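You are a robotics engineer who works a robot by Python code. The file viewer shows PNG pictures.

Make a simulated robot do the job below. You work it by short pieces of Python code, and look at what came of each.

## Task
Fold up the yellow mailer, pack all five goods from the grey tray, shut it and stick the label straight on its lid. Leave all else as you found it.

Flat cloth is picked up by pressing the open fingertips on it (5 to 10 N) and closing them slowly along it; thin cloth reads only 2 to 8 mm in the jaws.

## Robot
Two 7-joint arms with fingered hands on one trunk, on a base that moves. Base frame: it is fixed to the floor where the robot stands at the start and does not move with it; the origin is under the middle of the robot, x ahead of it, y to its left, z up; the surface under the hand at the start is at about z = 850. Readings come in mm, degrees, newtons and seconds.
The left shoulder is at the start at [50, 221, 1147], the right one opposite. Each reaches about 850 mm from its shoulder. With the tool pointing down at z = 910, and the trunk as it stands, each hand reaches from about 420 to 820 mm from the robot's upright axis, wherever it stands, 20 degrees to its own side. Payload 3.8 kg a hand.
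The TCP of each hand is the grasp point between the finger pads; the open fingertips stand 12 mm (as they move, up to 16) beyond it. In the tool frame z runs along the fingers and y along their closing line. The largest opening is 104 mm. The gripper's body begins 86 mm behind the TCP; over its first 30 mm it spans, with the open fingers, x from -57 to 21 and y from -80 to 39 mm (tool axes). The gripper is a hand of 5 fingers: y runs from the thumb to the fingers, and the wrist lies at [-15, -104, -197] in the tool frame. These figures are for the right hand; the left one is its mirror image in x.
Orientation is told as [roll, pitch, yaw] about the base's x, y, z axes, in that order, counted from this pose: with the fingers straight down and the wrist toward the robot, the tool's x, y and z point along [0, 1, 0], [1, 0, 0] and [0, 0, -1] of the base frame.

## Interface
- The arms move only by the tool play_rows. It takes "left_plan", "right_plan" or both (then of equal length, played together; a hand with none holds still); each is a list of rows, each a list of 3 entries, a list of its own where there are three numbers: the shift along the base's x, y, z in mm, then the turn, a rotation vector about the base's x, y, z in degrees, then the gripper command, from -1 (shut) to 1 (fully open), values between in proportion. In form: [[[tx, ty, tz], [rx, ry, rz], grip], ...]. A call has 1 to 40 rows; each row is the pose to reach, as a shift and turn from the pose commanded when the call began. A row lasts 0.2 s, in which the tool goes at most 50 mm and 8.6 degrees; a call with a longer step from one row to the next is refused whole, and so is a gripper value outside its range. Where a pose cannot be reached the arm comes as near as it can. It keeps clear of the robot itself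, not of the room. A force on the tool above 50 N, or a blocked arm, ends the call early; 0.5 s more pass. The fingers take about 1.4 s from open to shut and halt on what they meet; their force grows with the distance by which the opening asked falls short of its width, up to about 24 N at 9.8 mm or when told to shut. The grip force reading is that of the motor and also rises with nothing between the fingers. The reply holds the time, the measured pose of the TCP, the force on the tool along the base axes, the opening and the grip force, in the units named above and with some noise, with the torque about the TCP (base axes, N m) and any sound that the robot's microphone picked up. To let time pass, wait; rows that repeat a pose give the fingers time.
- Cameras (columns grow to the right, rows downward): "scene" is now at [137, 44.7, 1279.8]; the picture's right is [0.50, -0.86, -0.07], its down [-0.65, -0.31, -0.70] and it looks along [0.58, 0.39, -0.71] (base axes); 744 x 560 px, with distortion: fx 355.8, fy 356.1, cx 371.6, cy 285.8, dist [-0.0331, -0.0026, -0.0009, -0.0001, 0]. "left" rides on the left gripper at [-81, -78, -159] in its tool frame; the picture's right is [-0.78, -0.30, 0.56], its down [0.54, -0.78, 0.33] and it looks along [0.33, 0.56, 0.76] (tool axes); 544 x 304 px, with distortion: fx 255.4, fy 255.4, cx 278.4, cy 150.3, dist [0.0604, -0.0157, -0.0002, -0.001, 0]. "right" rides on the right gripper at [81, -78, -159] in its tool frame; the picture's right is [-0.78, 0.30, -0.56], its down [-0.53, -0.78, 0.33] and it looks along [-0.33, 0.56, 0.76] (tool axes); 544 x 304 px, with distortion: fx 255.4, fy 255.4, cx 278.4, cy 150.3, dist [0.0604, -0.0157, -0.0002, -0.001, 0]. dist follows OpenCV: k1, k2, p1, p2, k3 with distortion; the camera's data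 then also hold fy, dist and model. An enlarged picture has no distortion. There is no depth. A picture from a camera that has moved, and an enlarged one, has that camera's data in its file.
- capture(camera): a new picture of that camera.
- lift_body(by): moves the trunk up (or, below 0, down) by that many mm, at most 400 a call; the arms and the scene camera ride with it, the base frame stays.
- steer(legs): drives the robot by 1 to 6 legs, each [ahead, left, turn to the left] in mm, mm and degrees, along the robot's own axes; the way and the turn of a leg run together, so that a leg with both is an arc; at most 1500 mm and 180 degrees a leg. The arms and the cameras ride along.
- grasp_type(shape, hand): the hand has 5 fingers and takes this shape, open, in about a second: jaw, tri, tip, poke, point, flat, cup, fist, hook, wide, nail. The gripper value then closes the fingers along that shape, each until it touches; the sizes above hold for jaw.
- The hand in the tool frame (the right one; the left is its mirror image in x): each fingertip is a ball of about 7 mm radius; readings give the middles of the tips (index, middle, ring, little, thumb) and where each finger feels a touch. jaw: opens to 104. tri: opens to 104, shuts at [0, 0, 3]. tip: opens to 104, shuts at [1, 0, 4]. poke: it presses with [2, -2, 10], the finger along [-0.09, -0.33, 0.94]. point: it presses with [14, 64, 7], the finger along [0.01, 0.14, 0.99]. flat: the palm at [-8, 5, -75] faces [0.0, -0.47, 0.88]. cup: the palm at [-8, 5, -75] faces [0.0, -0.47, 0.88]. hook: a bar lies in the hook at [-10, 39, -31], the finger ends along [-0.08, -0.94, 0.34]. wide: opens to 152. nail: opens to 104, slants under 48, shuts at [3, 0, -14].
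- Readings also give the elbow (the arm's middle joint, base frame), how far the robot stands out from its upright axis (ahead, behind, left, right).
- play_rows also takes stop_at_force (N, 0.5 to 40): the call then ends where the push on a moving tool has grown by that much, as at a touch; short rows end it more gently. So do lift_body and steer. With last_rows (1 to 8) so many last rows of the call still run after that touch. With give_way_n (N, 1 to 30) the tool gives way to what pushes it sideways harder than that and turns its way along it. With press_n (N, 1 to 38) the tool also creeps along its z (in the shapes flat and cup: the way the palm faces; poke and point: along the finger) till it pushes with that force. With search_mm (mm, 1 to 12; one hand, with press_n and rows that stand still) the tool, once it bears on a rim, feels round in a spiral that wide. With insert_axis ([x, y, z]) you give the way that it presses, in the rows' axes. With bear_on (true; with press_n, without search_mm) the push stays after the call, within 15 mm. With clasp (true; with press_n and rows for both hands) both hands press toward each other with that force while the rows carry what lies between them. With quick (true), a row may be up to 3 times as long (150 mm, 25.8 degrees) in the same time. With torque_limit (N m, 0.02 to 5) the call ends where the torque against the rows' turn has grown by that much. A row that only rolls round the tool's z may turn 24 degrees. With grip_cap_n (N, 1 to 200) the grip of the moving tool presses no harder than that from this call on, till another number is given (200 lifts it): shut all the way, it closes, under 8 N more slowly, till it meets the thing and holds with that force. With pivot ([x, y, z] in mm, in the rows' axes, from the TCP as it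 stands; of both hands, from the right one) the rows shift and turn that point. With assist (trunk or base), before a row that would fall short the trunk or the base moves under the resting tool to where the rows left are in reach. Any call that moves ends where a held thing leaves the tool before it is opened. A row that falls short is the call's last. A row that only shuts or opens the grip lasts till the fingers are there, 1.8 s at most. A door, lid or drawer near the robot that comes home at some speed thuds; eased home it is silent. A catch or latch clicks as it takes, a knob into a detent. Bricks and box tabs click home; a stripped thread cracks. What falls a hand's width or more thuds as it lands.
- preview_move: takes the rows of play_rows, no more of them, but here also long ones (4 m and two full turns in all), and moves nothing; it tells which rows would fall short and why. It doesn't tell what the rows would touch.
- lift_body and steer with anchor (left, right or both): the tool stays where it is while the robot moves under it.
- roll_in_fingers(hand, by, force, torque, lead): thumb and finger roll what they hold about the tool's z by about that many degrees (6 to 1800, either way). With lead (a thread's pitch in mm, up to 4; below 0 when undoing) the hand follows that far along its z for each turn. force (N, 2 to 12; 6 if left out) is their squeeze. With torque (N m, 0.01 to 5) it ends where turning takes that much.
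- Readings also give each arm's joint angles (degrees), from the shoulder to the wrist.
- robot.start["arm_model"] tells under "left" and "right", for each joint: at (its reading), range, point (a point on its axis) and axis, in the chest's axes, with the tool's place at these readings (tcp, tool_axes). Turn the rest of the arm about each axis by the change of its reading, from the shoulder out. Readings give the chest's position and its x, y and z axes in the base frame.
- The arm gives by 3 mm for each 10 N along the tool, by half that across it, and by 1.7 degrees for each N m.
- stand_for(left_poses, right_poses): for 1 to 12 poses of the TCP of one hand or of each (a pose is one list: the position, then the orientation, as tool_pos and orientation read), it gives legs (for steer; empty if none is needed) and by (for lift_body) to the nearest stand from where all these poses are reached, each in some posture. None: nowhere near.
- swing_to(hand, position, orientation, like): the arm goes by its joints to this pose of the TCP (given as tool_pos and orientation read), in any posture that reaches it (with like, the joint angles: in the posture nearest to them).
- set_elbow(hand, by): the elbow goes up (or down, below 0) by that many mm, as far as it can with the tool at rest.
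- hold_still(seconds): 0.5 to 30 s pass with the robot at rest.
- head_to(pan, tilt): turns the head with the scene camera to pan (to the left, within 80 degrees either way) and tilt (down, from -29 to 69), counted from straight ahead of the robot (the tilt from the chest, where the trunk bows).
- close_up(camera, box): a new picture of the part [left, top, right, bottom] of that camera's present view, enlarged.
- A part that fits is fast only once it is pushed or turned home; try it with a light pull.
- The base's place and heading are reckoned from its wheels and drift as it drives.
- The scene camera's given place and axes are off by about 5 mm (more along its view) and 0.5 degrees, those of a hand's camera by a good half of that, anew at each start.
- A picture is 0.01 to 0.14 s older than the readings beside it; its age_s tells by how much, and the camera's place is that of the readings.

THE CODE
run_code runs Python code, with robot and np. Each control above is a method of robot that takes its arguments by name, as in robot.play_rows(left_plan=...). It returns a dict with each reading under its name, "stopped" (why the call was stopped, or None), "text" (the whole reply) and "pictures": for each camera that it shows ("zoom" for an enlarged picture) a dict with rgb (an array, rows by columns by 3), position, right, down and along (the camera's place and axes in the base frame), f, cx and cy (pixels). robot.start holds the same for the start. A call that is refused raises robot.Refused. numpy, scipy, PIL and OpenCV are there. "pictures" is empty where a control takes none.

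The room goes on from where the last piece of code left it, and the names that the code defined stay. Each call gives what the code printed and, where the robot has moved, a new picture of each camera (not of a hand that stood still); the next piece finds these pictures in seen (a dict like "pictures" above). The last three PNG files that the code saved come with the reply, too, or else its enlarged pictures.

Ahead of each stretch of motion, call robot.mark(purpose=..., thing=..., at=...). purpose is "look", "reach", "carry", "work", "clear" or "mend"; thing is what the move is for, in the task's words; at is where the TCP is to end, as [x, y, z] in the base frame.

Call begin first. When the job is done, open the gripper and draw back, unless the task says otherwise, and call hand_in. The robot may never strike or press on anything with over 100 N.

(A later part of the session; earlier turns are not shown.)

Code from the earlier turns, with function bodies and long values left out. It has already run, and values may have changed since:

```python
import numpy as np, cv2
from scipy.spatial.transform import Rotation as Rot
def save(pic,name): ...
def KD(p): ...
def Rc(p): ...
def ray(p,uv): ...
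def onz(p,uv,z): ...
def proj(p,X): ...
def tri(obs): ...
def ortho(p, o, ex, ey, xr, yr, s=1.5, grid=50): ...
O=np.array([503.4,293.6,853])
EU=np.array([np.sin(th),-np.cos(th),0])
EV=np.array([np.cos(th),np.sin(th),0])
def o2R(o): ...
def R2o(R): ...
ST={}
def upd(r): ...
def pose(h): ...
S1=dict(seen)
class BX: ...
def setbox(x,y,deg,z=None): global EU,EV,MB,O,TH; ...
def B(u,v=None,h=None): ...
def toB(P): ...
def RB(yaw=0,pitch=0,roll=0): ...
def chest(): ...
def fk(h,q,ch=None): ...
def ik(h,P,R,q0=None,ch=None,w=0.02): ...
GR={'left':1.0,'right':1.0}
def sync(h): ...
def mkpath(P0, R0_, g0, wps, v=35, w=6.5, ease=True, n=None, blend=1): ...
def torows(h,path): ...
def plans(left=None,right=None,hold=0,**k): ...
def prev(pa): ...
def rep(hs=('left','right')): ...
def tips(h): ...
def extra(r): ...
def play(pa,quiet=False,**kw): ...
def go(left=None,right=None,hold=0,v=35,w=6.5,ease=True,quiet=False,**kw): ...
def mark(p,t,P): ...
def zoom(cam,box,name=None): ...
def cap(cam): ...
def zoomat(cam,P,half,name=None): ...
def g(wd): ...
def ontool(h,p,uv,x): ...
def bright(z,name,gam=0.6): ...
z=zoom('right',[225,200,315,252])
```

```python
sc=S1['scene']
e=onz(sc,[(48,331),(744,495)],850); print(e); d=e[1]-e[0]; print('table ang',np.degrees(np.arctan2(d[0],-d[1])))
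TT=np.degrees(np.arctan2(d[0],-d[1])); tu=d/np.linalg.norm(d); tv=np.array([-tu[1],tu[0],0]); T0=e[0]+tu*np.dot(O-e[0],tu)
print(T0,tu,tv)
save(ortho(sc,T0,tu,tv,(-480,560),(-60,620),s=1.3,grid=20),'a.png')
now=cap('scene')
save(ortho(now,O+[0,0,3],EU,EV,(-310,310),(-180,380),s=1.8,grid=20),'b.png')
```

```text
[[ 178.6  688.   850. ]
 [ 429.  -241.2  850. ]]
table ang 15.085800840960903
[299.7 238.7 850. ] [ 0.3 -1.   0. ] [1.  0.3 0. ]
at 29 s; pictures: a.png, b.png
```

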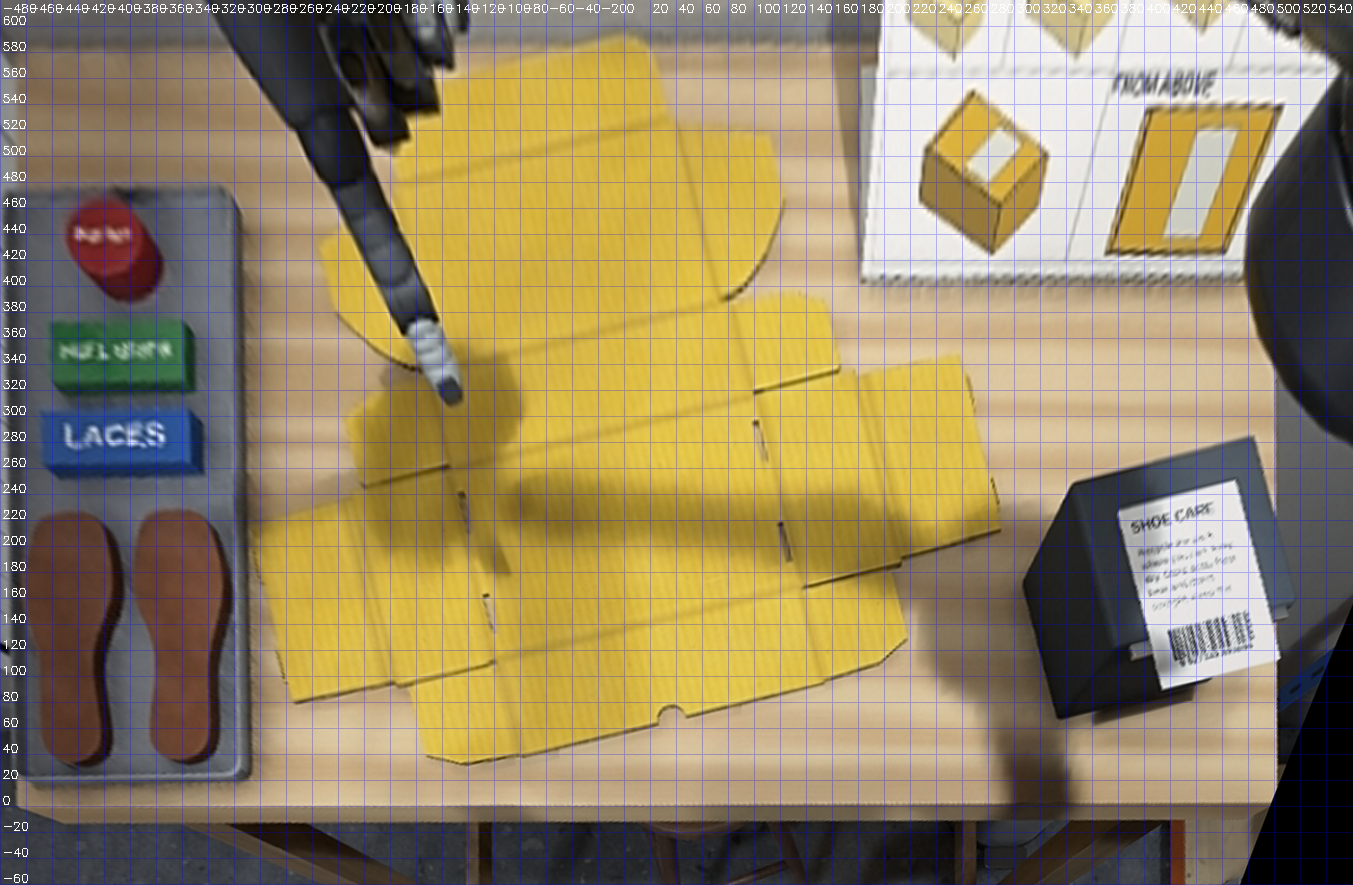

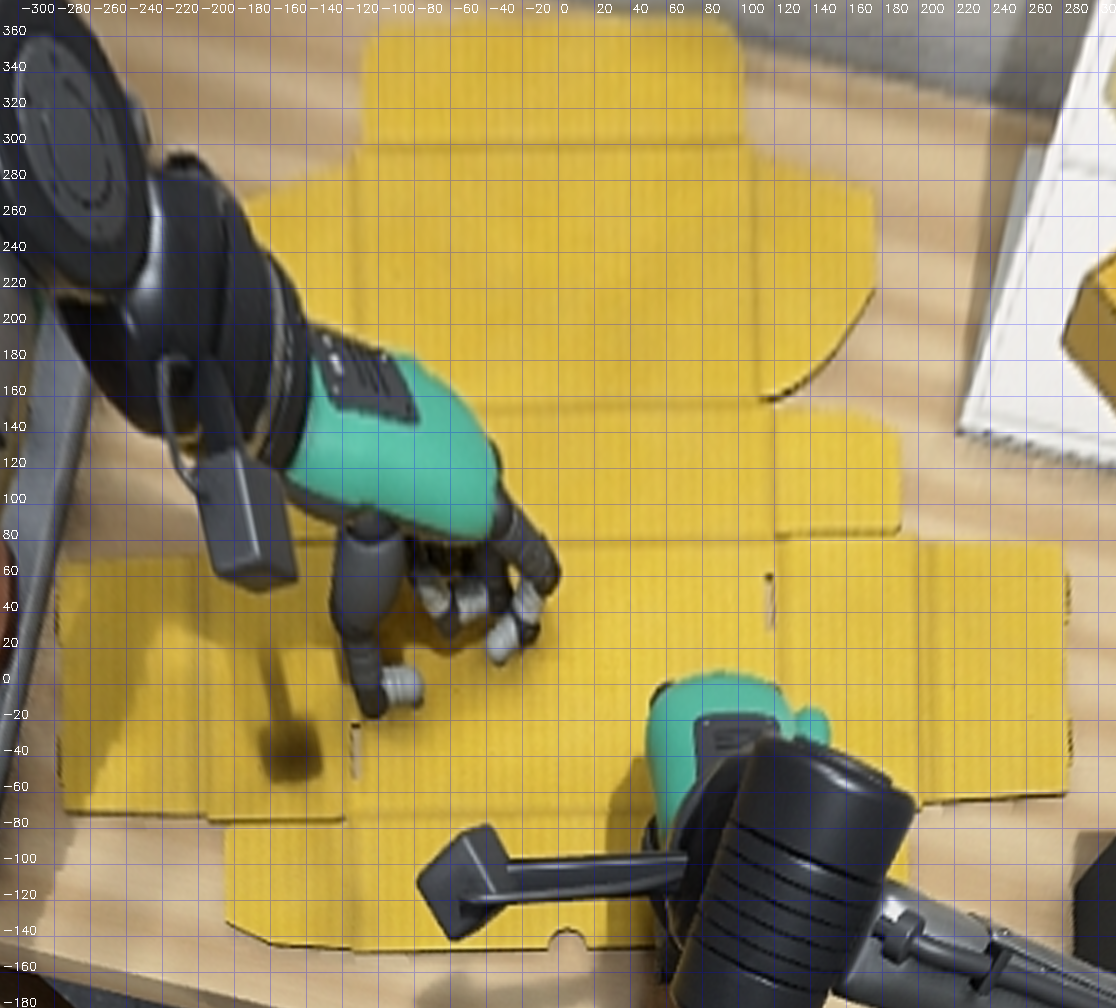

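```python
MT=np.array([tu,tv,[0,0,1.]]).T
def T(u,v,h=0): return T0+MT@np.array([u,v,h],float)
def toT(P): return (np.array(P,float)-T0)@MT
for uv in[(22,150),(100,190),(60,200),(150,125),(0,130)]: print(uv,toT(onz(S1['left'],uv,0)))
print(toT(onz(S1['scene'],[(20,295),(5,315),(95,300)],0)))
print('robot',toT([-2.4,-0.1,0]))
c=B(0.5,4,0); setbox(c[0],c[1],29.8); print(toT(O))
pa=plans(left=[(B(-58,0,18),None,None,15),(B(-45,85,35),RB(-52,0,0),g(58)),(B(-40,113,22),RB(-50,0,0),g(58),20)],
         right=[(B(70,-125,50),None,None),(B(170,-150,110),RB(10,10,0),None)])
prev(pa)
for P,R in[(B(-40,113,10),RB(-50,0,0)),(T(-30,158,10),RB(-50-14.7,0,0))]:
    q,e1,e2=ik('left',P,R); print(q,e1,e2,toT(fk('left',q)[2][3]))
```

```text
(22, 150) [-6434.7  2525.6  -850. ]
(100, 190) [-3018.6   813.1  -850. ]
(60, 200) [-3939.8   943.3  -850. ]
(150, 125) [-2314.4  1275.4  -850. ]
(0, 130) [-9322.4  4187.2  -850. ]
[[-1970.4   554.4  -850. ]
 [-1917.1   424.8  -850. ]
 [-1541.8   628.5  -850. ]]
robot [ 151.9 -353.8 -850. ]
[ -0.5 215.    0. ]
preview 8 rows: every row is in reach
left fingertips at the last pose, as now bent (base frame): [[609.0, 377.0, 881.0], [584.0, 397.0, 914.0], [587.0, 413.0, 922.0], [590.0, 425.0, 929.0], [560.0, 396.0, 882.0]]
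right fingertips at the last pose, as now bent (base frame): [[477.0, 88.0, 978.0], [458.0, 59.0, 1006.0], [465.0, 43.0, 1013.0], [470.0, 33.0, 1020.0], [439.0, 57.0, 971.0]]
[ 74.6   6.  -42.4  38.   60.4 -63.3 -33.9] 0.017763497505450736 0.004775503927080907 [-151.3  -91.6  200.9]
[ 51.2  27.3 -40.6  92.9  62.9 -75.5 -23.9] 0.0025093562405450313 0.0009011505748676336 [-235.4 -192.4  116.8]
at 29 s; pictures: scene
```

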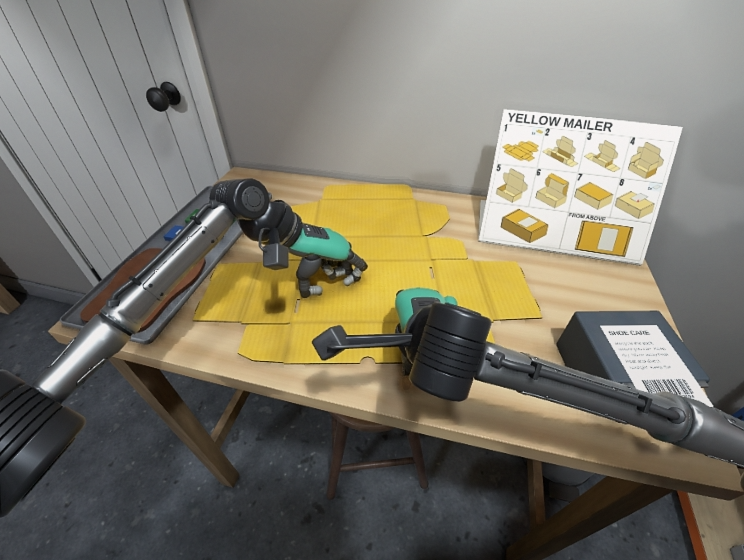

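```python
sync('left'); GR['left']=g(36)
pa=plans(left=[(B(-58,0,18),None,None,15),(B(-45,85,35),RB(-52,0,0),g(58)),(B(-40,113,24),RB(-50,0,0),g(58),20),(B(-40,113,18),None,None,8)],
         right=[(B(70,-125,50),None,None),(B(170,-150,110),RB(10,10,0),None)])
mark('reach','yellow mailer',B(-40,113,13))
play(pa); print(ST['left_fingertips'])
go(left=[(None,None,None)],hold=4,press_n=8); print(tips('left'))
zoom('left',[200,100,380,290],'a.png')
```

```text
> left joints allow a turn about the tool's z of: [10.0, -90.0]
  > right joints allow a turn about the tool's z of: [100.0, -230.0]
left uvh [-41.9 111.   11.8] ypr [-50.1  -0.6  -0.1] F [-0.3 -0.7  0.3] w 57.9 gf 0.1 q [74, 6, -41, 39, 59, -65, -34]
right uvh [ 168.8 -150.3  108.3] ypr [10.   9.7 -0.1] F [0.4 0.3 0.3] w 35.7 gf 0.2 q [54, 69, -48, 143, 42, -76, 58]
[[-0.7, 35.8, -7.5], [9.0, -4.5, -46.8], [24.4, -7.5, -54.9], [37.6, -7.8, -62.1], [0.0, -36.2, -6.9]]
  > left_mean force: [-0.72, 0.28, 2.98]
  > left_touch: [[-3.3, 34.7, 1.2], -, -, -, [3.0, -35.2, 1.7]]
  > right_mean force: [-0.21, 0.23, -0.14]
  > left joints allow a turn about the tool's z of: [10.0, -90.0]
left uvh [-42.8 112.2   4.2] ypr [-50.1  -0.4   0. ] F [-2.3 -0.3  7.6] w 57.4 gf 0.0 q [74, 5, -41, 37, 59, -64, -35]
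[[-15.8 134.9  11.1]
 [-51.8 116.4  51. ]
 [-63.9 126.3  59.2]
 [-72.6 136.3  66.4]
 [-70.9  88.7  13. ]]
at 32 s; pictures: scene, right, left, a.png
```

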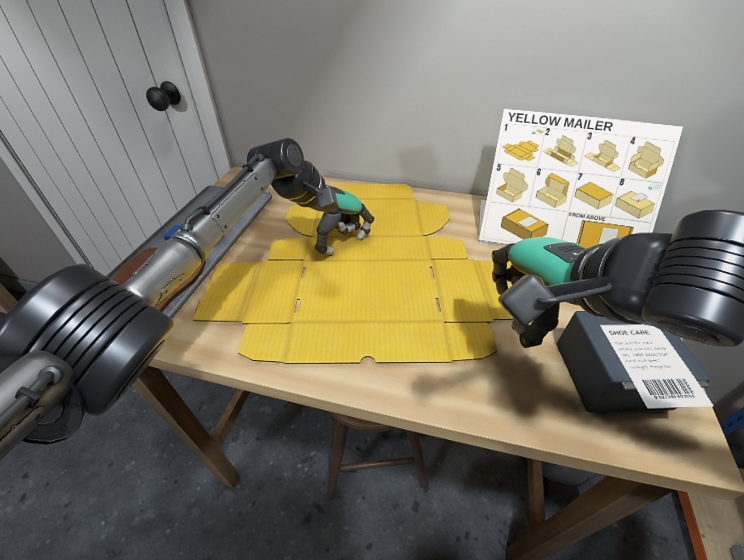

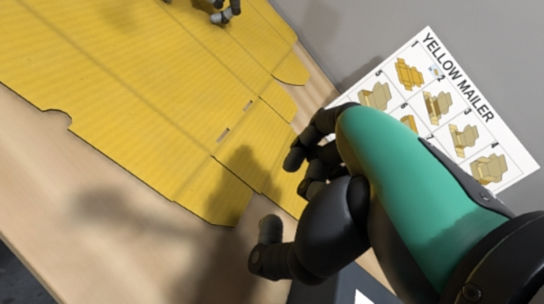

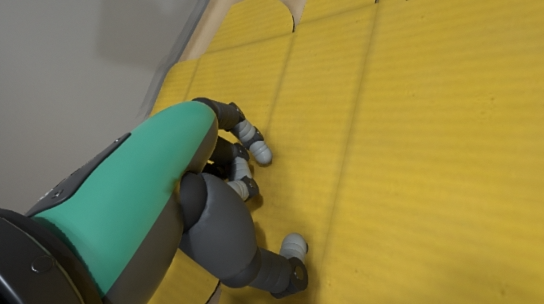

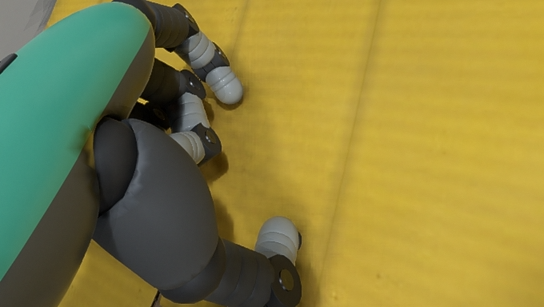

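```python
Pl,Rl=pose('left'); rel=toB(Pl)
def dragpose(u,v,a):
    t=np.radians(TT+a); eu=np.array([np.sin(t),-np.cos(t),0]); ev=np.array([np.cos(t),np.sin(t),0])
    return T(u,v)+rel[0]*eu+rel[1]*ev+[0,0,rel[2]], Rot.from_euler('z',TT+a-TH,degrees=True).as_matrix()@Rl
P1,R1=dragpose(6,135,3)
mark('carry','yellow mailer',P1)
go(left=[(P1,R1,None)],v=14,press_n=8)
now=cap('scene'); save(ortho(now,T(0,0,3),tu,tv,(-340,360),(-140,420),s=1.6,grid=20),'a.png')
```

```text
> left_touch: [[-3.2, 35.9, 1.6], -, -, -, [3.2, -36.6, 1.7]]
  > left joints allow a turn about the tool's z of: [30.0, -140.0]
left uvh [-32.6  41.    4.4] ypr [-61.4  -0.2   0.2] F [-0.5  3.4  8.6] w 58.0 gf 0.0 q [62, 15, -41, 66, 61, -72, -33]
at 34 s; pictures: scene, left, a.png
```

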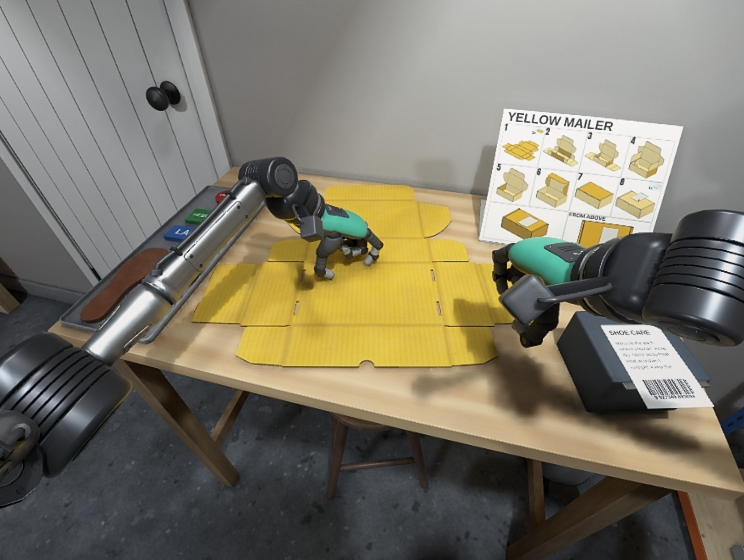

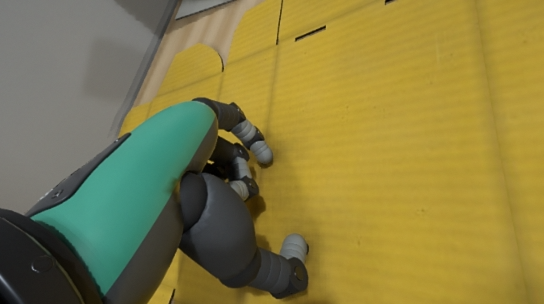

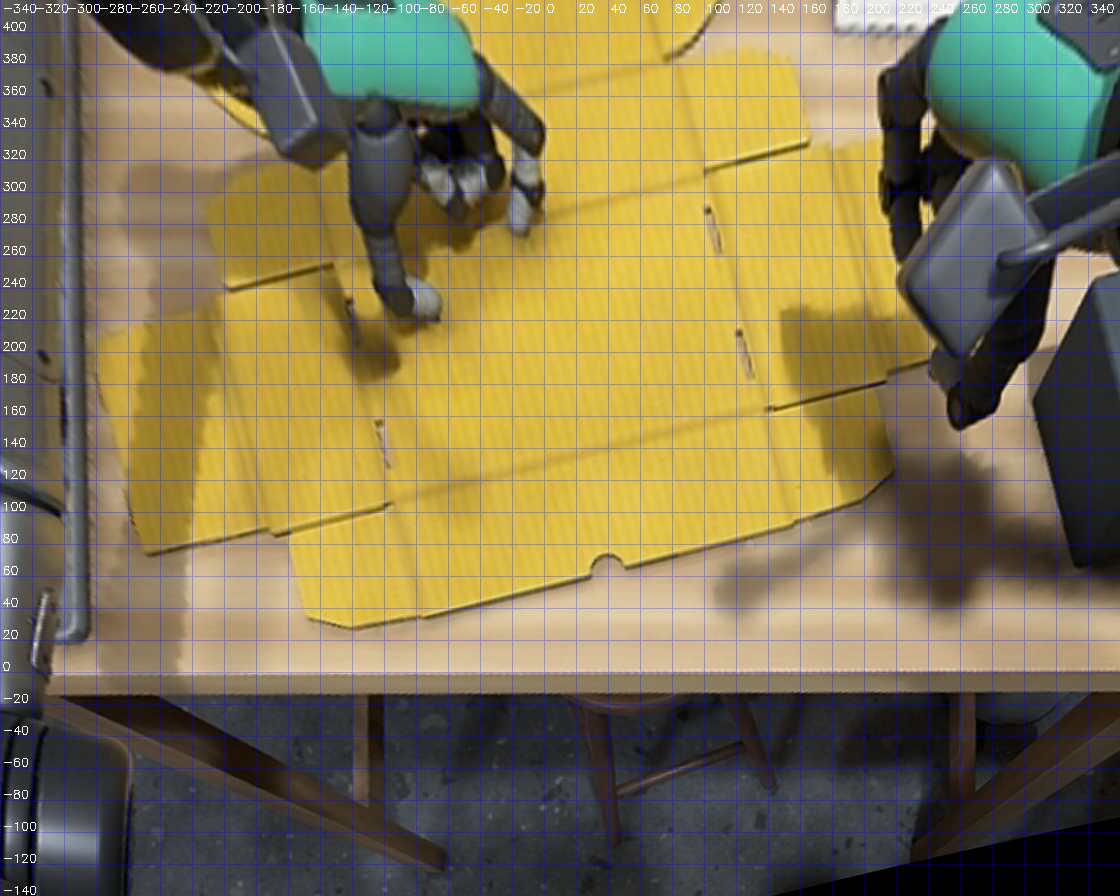

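```python
def blankpose(pic,pairs,h=3):
    # pairs: (pixel, (u,v) on the blank)
    W=np.array([onz(pic,p,O[2]+h)[:2] for p,_ in pairs]); L=np.array([q for _,q in pairs],float)
    return fit2(W,L)
def fit2(W,L):
    wc=W.mean(0); lc=L.mean(0); A=W-wc; Bm=L-lc
    a=np.arctan2((Bm[:,0]*A[:,1]-Bm[:,1]*A[:,0]).sum(),(Bm*A).sum())
    Rm=np.array([[np.cos(a),-np.sin(a)],[np.sin(a),np.cos(a)]]); c=wc-Rm@lc
    return c,np.degrees(a)+90,np.abs(A-Bm@Rm.T).max()
Wp=np.array([T(-340+x/1.6,420-y/1.6)[:2] for x,y in[(146,553),(607,555),(766,408),(705,171),(334,265),(392,503)]])
c,a,res=fit2(Wp,np.array([(-278,-70),(0,-140),(120,-76),(120,76),(-120,76),(-120,-76)],float)); print(c,a,res)
setbox(c[0],c[1],a); print(toT(O))
mark('mend','yellow mailer',B(-20,35,3))
go(left=[(pose('left')[0]+[0,0,15],None,None,15),(B(-20,35,32),RB(-60,0,0),None)])
r=upd(robot.grasp_type(shape='wide',hand='left')); GR['left']=1.0; print(ST['left_fingertips'],ST['left_width']); rep(['left']); print(tips('left'))
```

```text
[503.  289.7] 29.25878313569303 1.5797779599101744
[  3.6 209.6   0. ]
  > left joints allow a turn about the tool's z of: [40.0, -140.0]
left uvh [-20.9  31.5  27.9] ypr [-60.5  -0.2  -0.1] F [-0.2  0.3  0.2] w 58.1 gf 0.1 q [62, 16, -41, 72, 60, -75, -27]
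[[-5.6, 82.1, -13.6], [11.1, 76.8, -11.4], [29.0, 77.6, -13.3], [47.8, 70.5, -29.1], [0.0, -83.2, -14.4]] 150.9
left uvh [-20.9  31.7  27.7] ypr [-60.5  -0.2  -0.2] F [-0.1 -0.3 -0.2] w 150.9 gf 0.0 q [62, 16, -41, 72, 60, -75, -28]
[[ 53.3  67.4  41. ]
 [ 40.5  79.3  38.8]
 [ 32.4  95.2  40.6]
 [ 16.9 108.2  56.4]
 [-93.2  -9.3  42.4]]
at 36 s; pictures: scene, left
```

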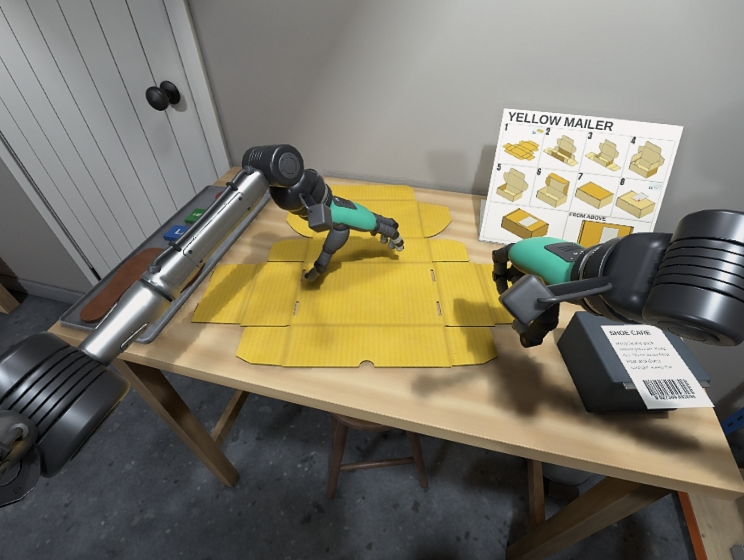

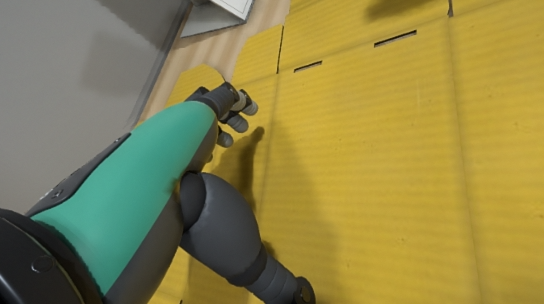

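```python
sync('left')
mark('reach','yellow mailer',B(-20,32,-3))
go(left=[(B(-20,32,2),RB(-60,1,0),None)],v=12,quiet=True)
go(left=[(None,None,None)],hold=3,press_n=8)
Pl,Rl=pose('left'); rel=toB(Pl)
P1,R1=dragpose(8,135,3)
mark('carry','yellow mailer',P1)
go(left=[(P1,R1,None)],v=14,press_n=8)
now=cap('scene'); save(ortho(now,T(0,0,3),tu,tv,(-340,360),(-140,420),s=1.6,grid=20),'a.png')
```

```text
> left joints allow a turn about the tool's z of: [40.0, -140.0]
  > left_mean force: [-0.37, 0.56, 2.94]
  > left_touch: [-, [9.9, 88.6, -7.5], -, -, [-0.5, -83.2, -10.1]]
  > right_mean force: [-0.21, 0.01, 0.13]
  > left joints allow a turn about the tool's z of: [40.0, -140.0]
left uvh [-18.5  33.5  -5. ] ypr [-60.1   0.9   0.1] F [-2.1 -0.5  6.2] w 151.7 gf 0.1 q [59, 15, -41, 70, 59, -71, -29]
  > left_touch: [-, [10.1, 86.9, -5.5], -, -, [0.5, -83.8, -9.2]]
  > left joints allow a turn about the tool's z of: [80.0, -130.0]
left uvh [-26.8 -37.3  -4. ] ypr [-71.3   0.9   0. ] F [-0.5  3.7  9. ] w 151.6 gf 0.0 q [52, 23, -40, 87, 64, -76, -33]
at 40 s; pictures: scene, left, a.png
```

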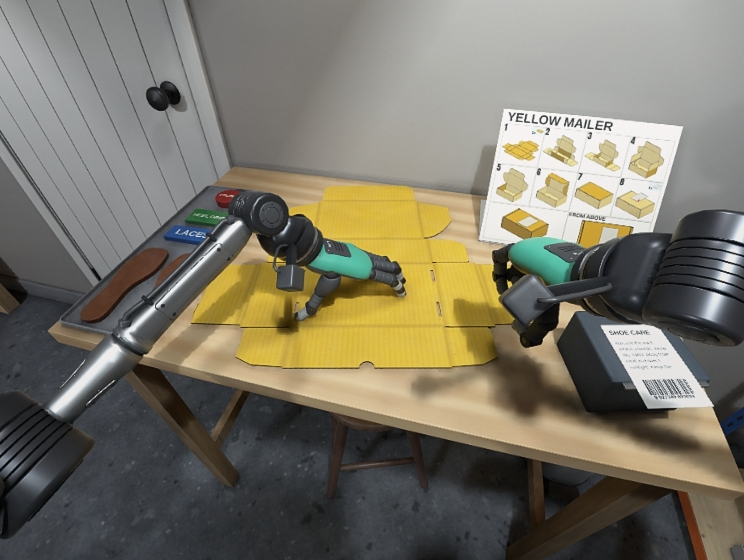

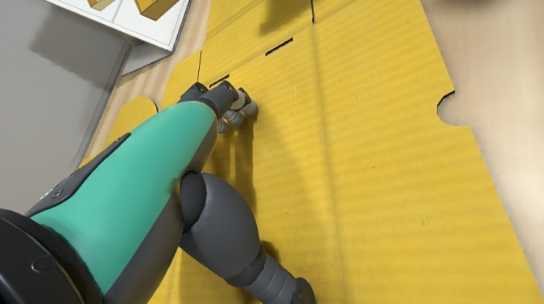

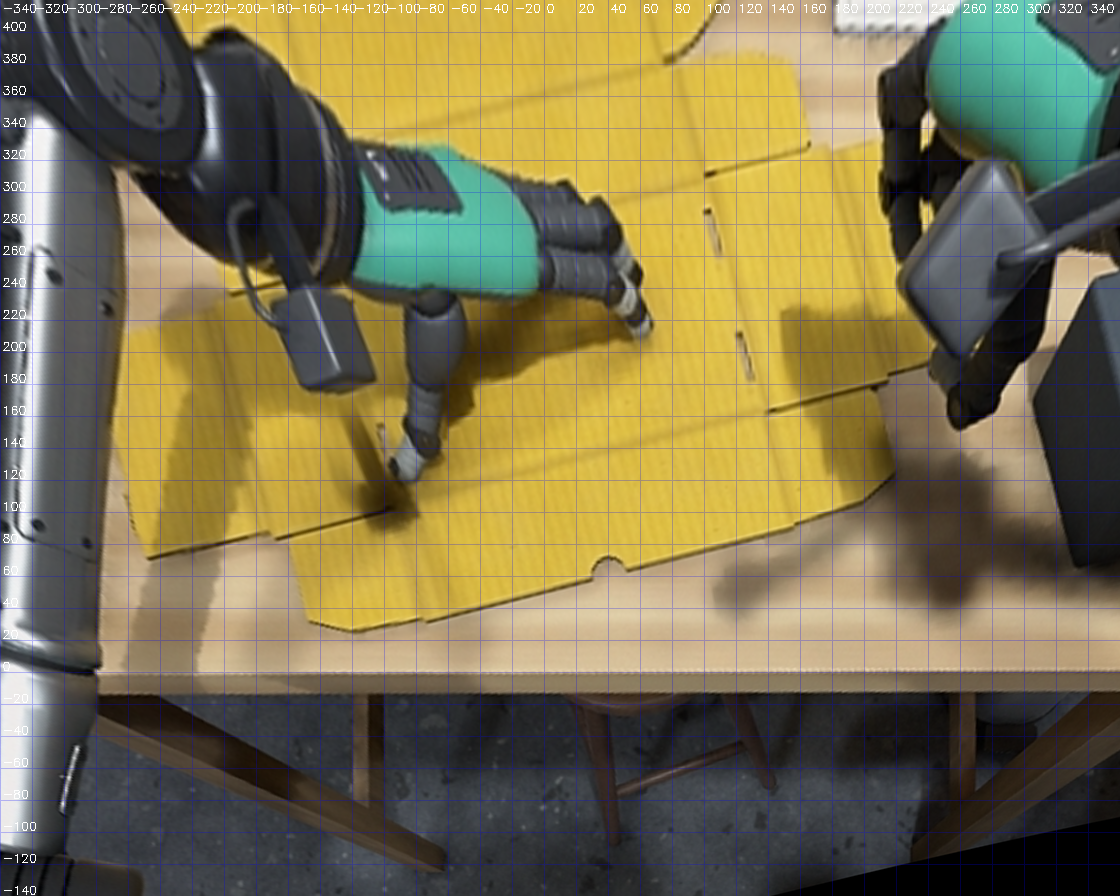

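```python
Wp=np.array([T(-340+x/1.6,420-y/1.6)[:2] for x,y in[(148,557),(608,558),(768,410),(705,174),(396,507)]])
c,a,res=fit2(Wp,np.array([(-278,-70),(0,-140),(120,-76),(120,76),(-120,-76)],float)); setbox(c[0],c[1],a); print(toT(O),a-TT,res)
IDX={'right':np.array([2.3,24.9,-14.3]),'left':np.array([-2.1,25.0,-14.5])}
THB={'right':np.array([1.3,-26.3,-14.8]),'left':np.array([-2.0,-26.4,-14.8])}
def at(tip,P,R): return np.array(P)-R@tip
mark('mend','yellow mailer',B(-222,60,0))
go(left=[(pose('left')[0]+[0,0,15],None,None,15),(B(-90,-10,50),RB(-50,0,0),None)],quiet=True)
r=upd(robot.grasp_type(shape='nail',hand='left')); GR['left']=1.0; sync('left')
Rr=RB(0,-10,0); Rl=RB(0,-10,0)
pa=plans(left=[(at(IDX['left'],B(-222,88,50),Rl),Rl,g(36)),(at(IDX['left'],B(-222,88,14),Rl),None,None,14)],
         right=[(at(IDX['right'],B(222,88,55),Rr),Rr,None),(at(IDX['right'],B(222,88,14),Rr),None,None,14)])
prev(pa); play(pa); print(tips('left')[[0,4]],tips('right')[[0,4]])
```

```text
[  4.5 207.5   0. ] 14.405988066478411 1.238138277900191
  > left joints allow a turn about the tool's z of: [90.0, -90.0]
preview 12 rows: every row is in reach
left fingertips at the last pose, as now bent (base frame): [[491.0, 541.0, 842.0], [441.0, 523.0, 902.0], [432.0, 536.0, 910.0], [426.0, 547.0, 916.0], [391.0, 484.0, 863.0]]
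right fingertips at the last pose, as now bent (base frame): [[687.0, 138.0, 864.0], [674.0, 117.0, 901.0], [679.0, 102.0, 910.0], [685.0, 93.0, 917.0], [644.0, 114.0, 873.0]]
  > left joints allow a turn about the tool's z of: [70.0, -90.0]
  > right joints allow a turn about the tool's z of: [80.0, -70.0]
left uvh [-225.1   60.4    3.5] ypr [ -0.3 -10.    0. ] F [-0.1  0.2  0.6] w 35.7 gf 0.1 q [57, 29, -34, 76, 36, -82, 21]
right uvh [224.7  59.4   3.4] ypr [  0.  -10.1  -0.2] F [-0.2 -0.6 -0.1] w 35.7 gf 0.1 q [68, 36, -56, 76, 49, -74, 31]
[[-223.1   88.3   12.4]
 [-223.3   38.1   23.3]] [[222.4  86.9  12.5]
 [221.7  37.5  22.5]]
at 46 s; pictures: scene, right, left
```

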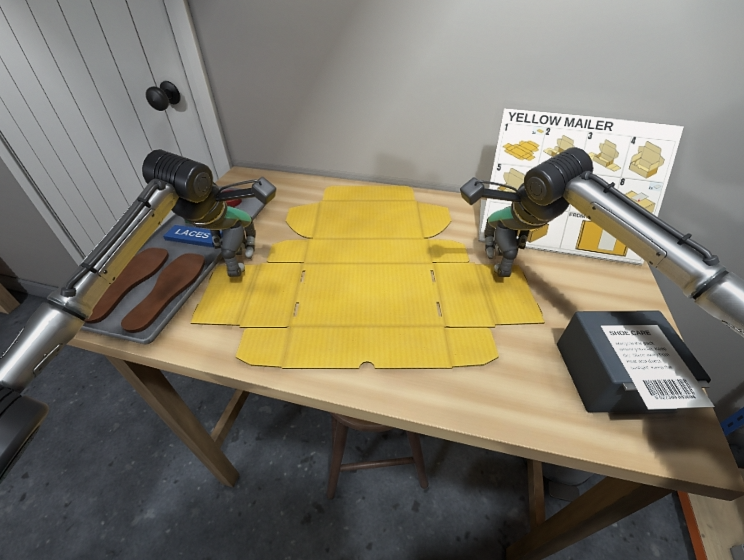

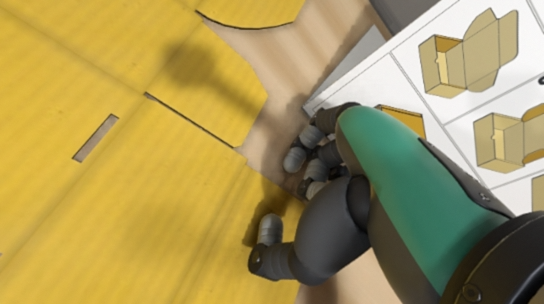

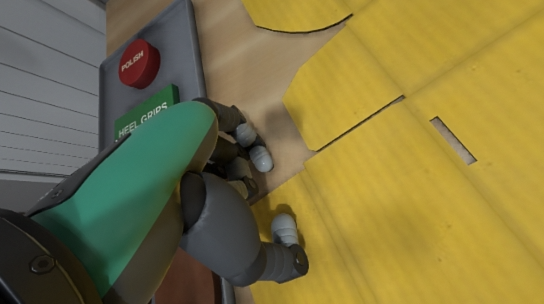

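```python
def bl2w(pos,u,v,h):
    t=np.radians(TT+pos[2]); eu=np.array([np.sin(t),-np.cos(t),0]); ev=np.array([np.cos(t),np.sin(t),0])
    return T(pos[0],pos[1])+u*eu+v*ev+[0,0,h]
def wp(h,pos,v=77,hh=7.5):
    R=RB(TT+pos[2]-TH,-10,0); s=1 if h=='right' else -1
    return (at(IDX[h],bl2w(pos,222*s,v,hh),R),R,None)
p0=(4.5,207.5,14.4)
mark('carry','yellow mailer',wp('left',(10,80,0))[0])
go(left=[wp('left',p0,87,8.3)],right=[wp('right',p0,87,8.3)],v=6,quiet=True)
go(left=[(None,None,None)],right=[(None,None,None)],hold=2,press_n=2.5)
hl=tips('left')[0][2]; hr=tips('right')[0][2]; print(hl,hr)
go(left=[wp('left',p0,77,hl)+(7,),wp('left',(9,150,3),77,hl),wp('left',(10,80,0),77,hl)],
   right=[wp('right',p0,77,hr)+(7,),wp('right',(9,150,3),77,hr),wp('right',(10,80,0),77,hr)],v=14,press_n=2.5)
now=cap('scene'); save(ortho(now,T(0,0,3),tu,tv,(-340,360),(-140,420),s=1.6,grid=20),'a.png')
```

```text
> right_touch: [[4.4, 29.9, -7.5], -, -, -, -]
  > left joints allow a turn about the tool's z of: [70.0, -90.0]
  > right joints allow a turn about the tool's z of: [80.0, -70.0]
  > left_mean force: [0.17, 0.12, 1.44]
  > left_touch: [[-6.1, 29.9, -8.1], -, -, -, -]
  > right_mean force: [0.54, 0.15, 2.33]
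  > right_touch: [[3.6, 30.2, -7.7], -, -, -, -]
  > left joints allow a turn about the tool's z of: [70.0, -90.0]
  > right joints allow a turn about the tool's z of: [80.0, -70.0]
left uvh [-226.2   56.9   -2.7] ypr [-0.2 -9.8 -0.2] F [-0.5  0.7  3.5] w 36.2 gf 0.2 q [56, 29, -34, 77, 35, -81, 21]
right uvh [224.8  58.6  -2.6] ypr [ 0.  -9.8 -0.2] F [0.7 0.5 1.6] w 35.9 gf 0.2 q [68, 37, -56, 76, 49, -74, 31]
6.507412112560132 6.650636548790999
  > left_touch: [[-4.3, 27.6, -7.4], -, -, -, -]
  > left joints allow a turn about the tool's z of: [100.0, -70.0]
  > right joints allow a turn about the tool's z of: [100.0, -230.0]
left uvh [-230.5  -19.6   -1.5] ypr [-14.2 -10.3   0.2] F [-0.8 -0.1  1.6] w 35.8 gf 0.0 q [44, 40, -29, 97, 45, -83, 14]
right uvh [ 202.8 -130.    -2.3] ypr [-14.7 -10.3   0.2] F [ 0.2 -0.4  1.1] w 36.0 gf 0.0 q [49, 58, -53, 125, 42, -89, 70]
at 52 s; pictures: scene, right, left, a.png
```

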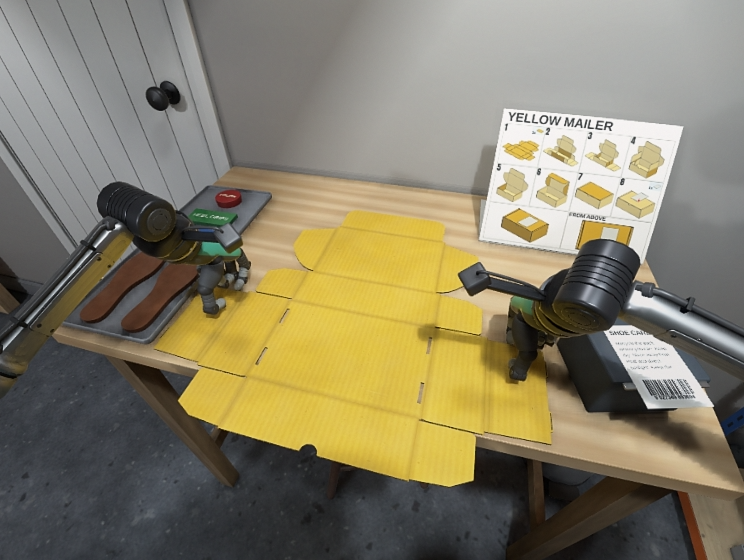

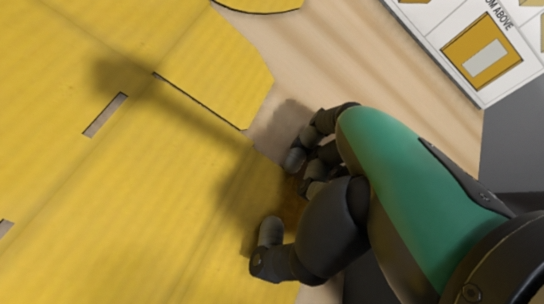

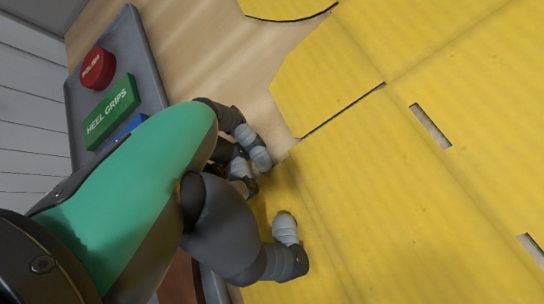

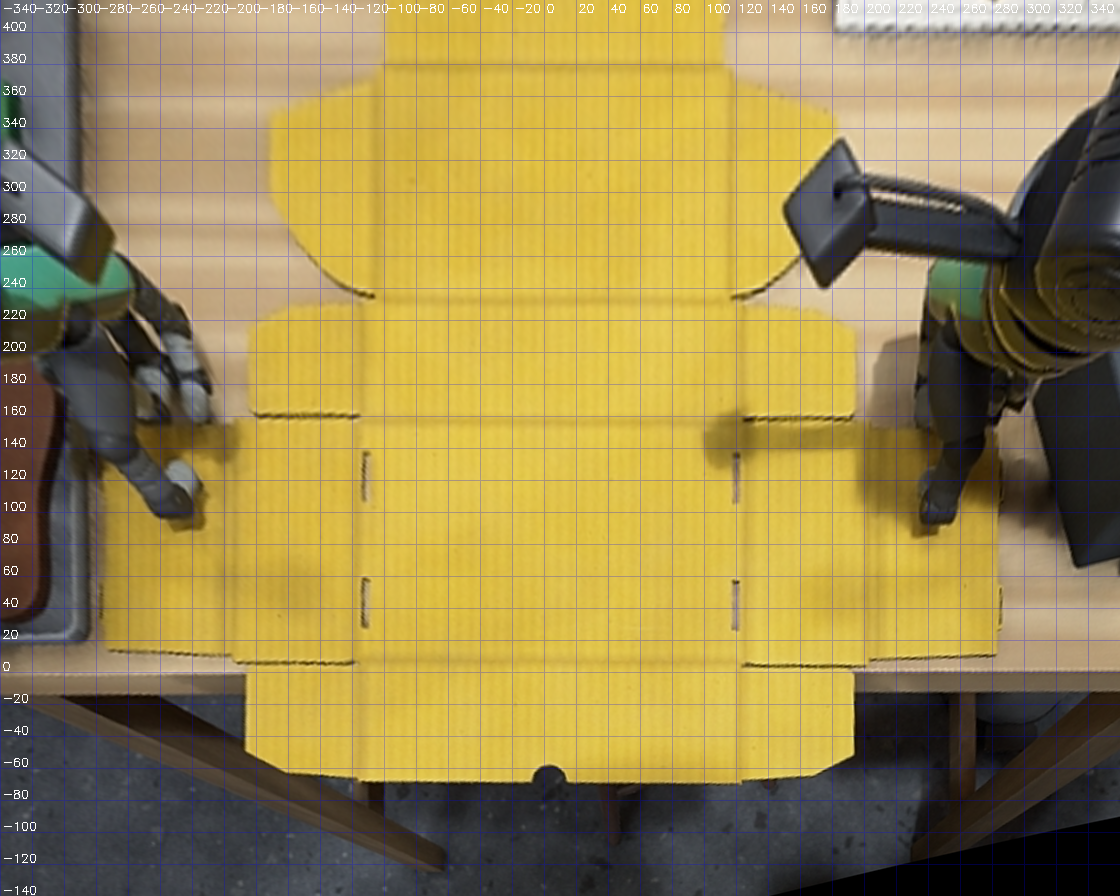

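```python
Pl,Rl=pose('left'); Pr,Rr=pose('right')
mark('carry','yellow mailer',Pl-37*tv+4*tu)
go(left=[(Pl-37.5*tv+4*tu,None,None)],right=[(Pr-36.5*tv+4*tu,None,None)],v=12,press_n=2.5)
now=cap('scene'); save(ortho(now,T(0,0,3),tu,tv,(-340,360),(-140,420),s=1.6,grid=20),'a.png')
```

```text
> left_touch: [[-4.4, 29.3, -7.5], -, -, -, -]
  > left joints allow a turn about the tool's z of: [130.0, -60.0]
  > right joints allow a turn about the tool's z of: [90.0, -240.0]
left uvh [-236.6  -55.    -0.9] ypr [-14.2 -10.2   0.3] F [0.5 1.  2.8] w 36.4 gf 0.0 q [37, 45, -26, 107, 46, -83, 17]
right uvh [ 196.5 -168.2   -1.5] ypr [-14.6 -10.3   0.2] F [ 0.2  0.4 -0.6] w 36.1 gf 0.1 q [46, 61, -53, 133, 41, -90, 75]
at 53 s; pictures: scene, right, left, a.png
```

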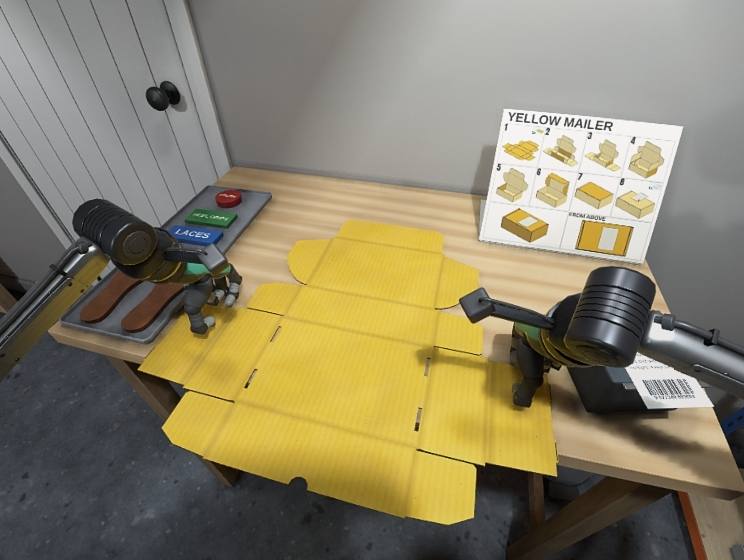

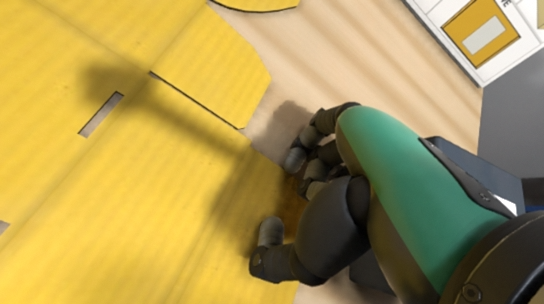

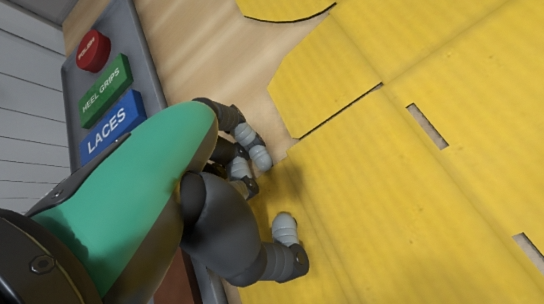

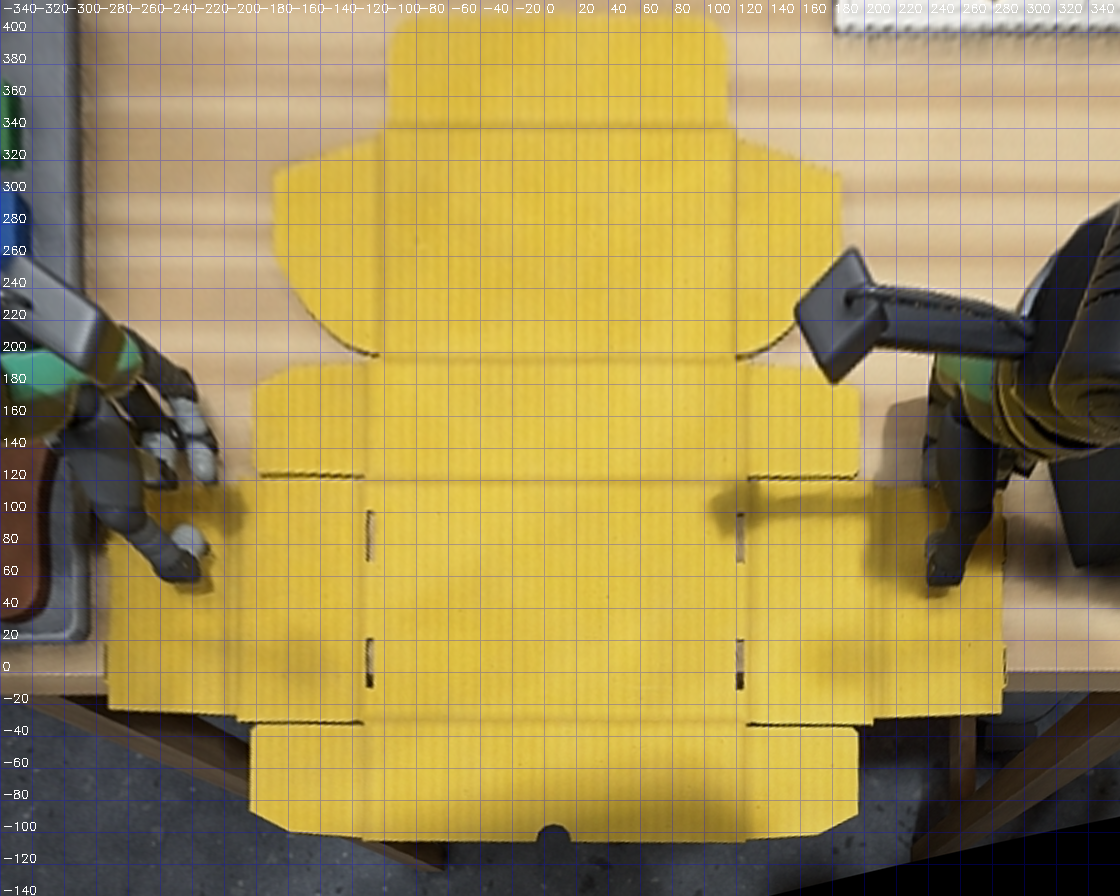

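```python
rx,ry,rh=ST['robot x, y, heading']
def RR(ahead,left,h):
    t=np.radians(rh); return np.array([rx+ahead*np.cos(t)-left*np.sin(t),ry+ahead*np.sin(t)+left*np.cos(t),850+h])
Pl,Rl=pose('left'); Pr,Rr=pose('right')
mark('reach','yellow mailer',T(-33,158,60))
go(left=[(Pl+[0,0,25]+3*tv,None,None,15),(RR(645,50,65),RB(rh-TH-50,0,0),None)],
   right=[(Pr+[0,0,25]+3*tv,None,None,15),(RR(385,-90,70),RB(rh-TH+15,10,0),None)])
tgt=T(7,45-540); d=tgt[:2]-[rx,ry]; dth=TT-rh
a=np.radians(rh+dth/2); leg=np.array([d[0]*np.cos(a)+d[1]*np.sin(a),-d[0]*np.sin(a)+d[1]*np.cos(a)]); print(leg,dth)
r=upd(robot.steer(legs=[[float(leg[0]),float(leg[1]),float(dth)]])); extra(r); print(ST['robot x, y, heading'],toT(list(ST['robot x, y, heading'][:2])+[850]))
r=upd(robot.head_to(pan=0,tilt=40))
sync('left');sync('right')
now=cap('scene'); save(ortho(now,T(0,0,3),tu,tv,(-340,360),(-140,420),s=1.6,grid=20),'a.png')
```

```text
> right hand out of reach, approached as far as the arm can: row 7 (row 7: joint 4 at its end (1 is at the shoulder); short by 9.0 mm and 3.0 degrees)
  > left joints allow a turn about the tool's z of: [70.0, -90.0]
  > right joints allow a turn about the tool's z of: [30.0, -240.0]
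left uvh [-109.3   22.6   50.5] ypr [-38.3  -3.4  -0.8] F [-0.8  0.6 -0.1] w 36.4 gf 0.1 q [57, 26, -35, 87, 51, -81, -4]
right uvh [ 139.4 -182.4   51.1] ypr [2.8 1.3 1.3] F [-0.8  0.9 -0.2] w 36.0 gf 0.1 q [49, 59, -53, 144, 34, -89, 68]
[-122.   161.4] -14.314199159039095
[-171.8, 99.3, 15.2] [  11.9 -491.5    0. ]
at 58 s; pictures: scene, right, left, a.png
```

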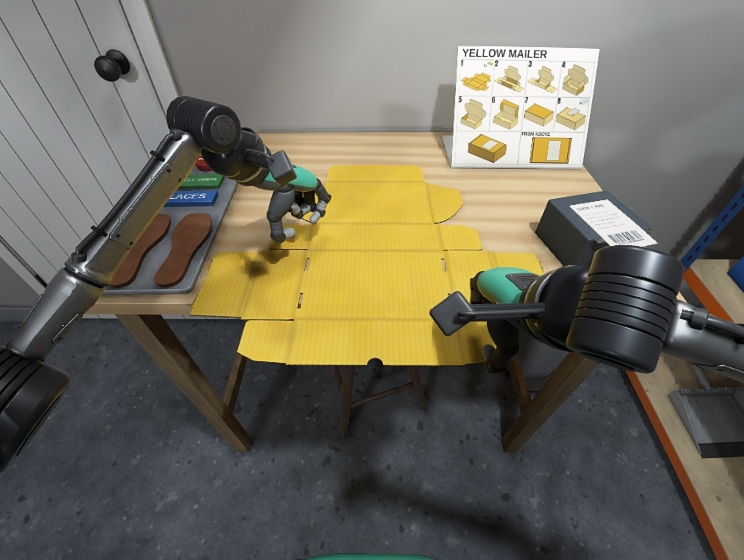

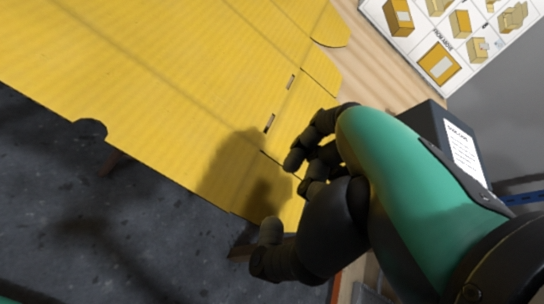

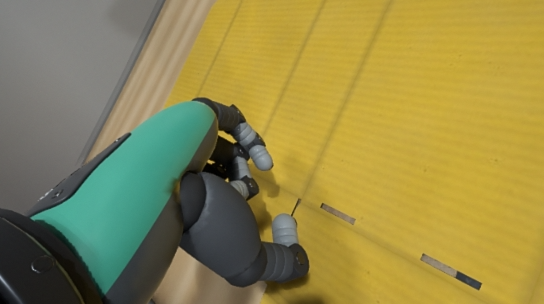

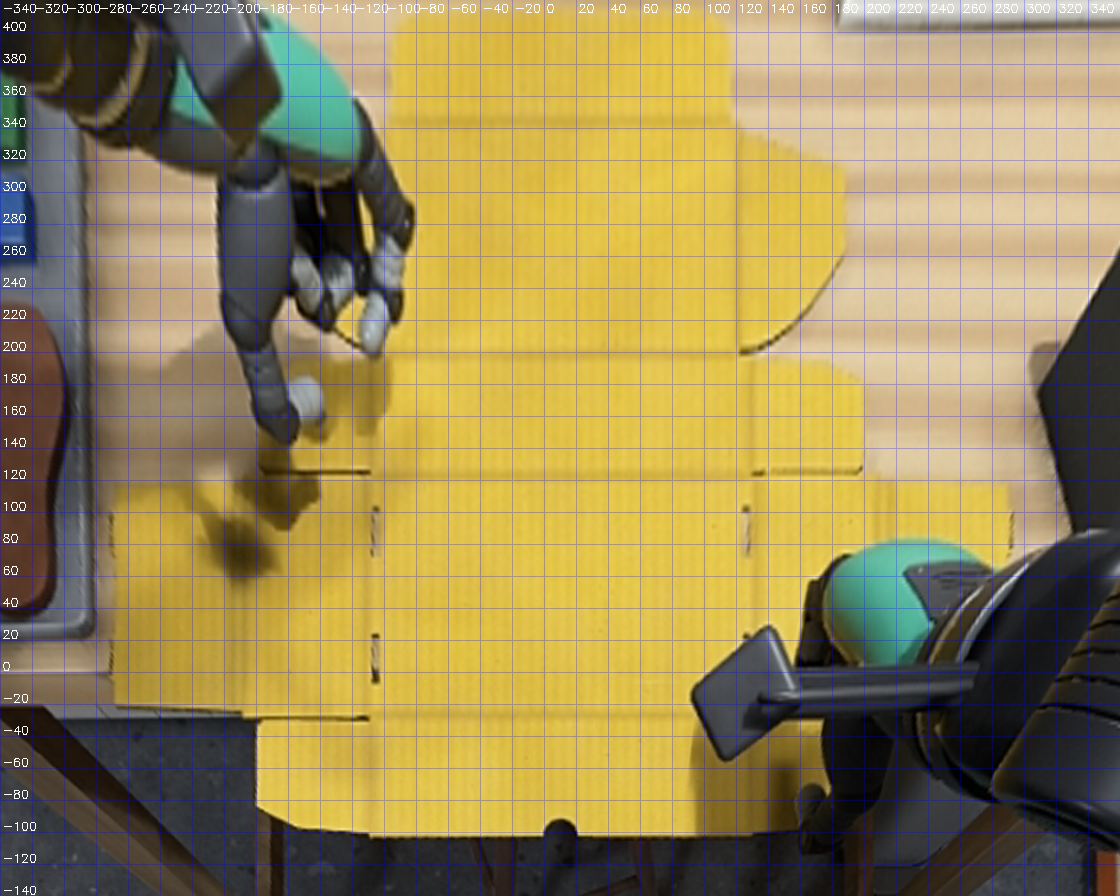

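```python
_play=play
def play(pa,quiet=False,**kw):
    r=_play(pa,quiet=quiet,**kw)
    if 'out of reach' in r['text']:
        print('!!! SHORT'); [sync(h) for h in pa]
    return r
def ok(pa):
    good=True
    N=len(list(pa.values())[0])
    r=robot.preview_move(**{h+'_plan':torows(h,p[:40]) for h,p in pa.items()})
    if 'every row is in reach' not in r['text']: print('PREVIEW',r['text']); good=False
    return good
def go(left=None,right=None,hold=0,v=35,w=6.5,ease=True,quiet=False,force=False,**kw):
    pa=plans(left,right,hold=hold,v=v,w=w,ease=ease)
    if not ok(pa) and not force: raise RuntimeError('not in reach')
    return play(pa,quiet=quiet,**kw)
c=T(10.5,48); setbox(c[0],c[1],TT-0.3)
rep()
a=ortho(cap('left'),O+[0,0,3],EU,EV,(-200,200),(-170,170),s=2,grid=10)
b=ortho(cap('right'),O+[0,0,3],EU,EV,(-200,200),(-170,170),s=2,grid=10)
save(np.concatenate([a,b],1),'a.png')
z=zoom('scene',[255,180,355,255]); im=z['rgb'].copy()
P,R=pose('left')
for t in ST['left_fingertips']:
    cv2.circle(im,tuple(int(x) for x in proj(z,P+R@np.array(t))),4,(255,0,0),-1)
save(im,'b.png')
```

```text
left uvh [-120.4   62.5   49.6] ypr [-37.4  -3.4  -0.8] F [-0.1 -0.2 -0.7] w 36.4 gf 0.1 q [57, 26, -35, 87, 51, -81, -4]
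right uvh [ 130.  -138.8   52.4] ypr [3.6 1.2 1.4] F [ 0.3  0.4 -1.2] w 36.0 gf 0.0 q [49, 59, -53, 144, 34, -89, 68]
at 58 s; pictures: a.png, b.png
```

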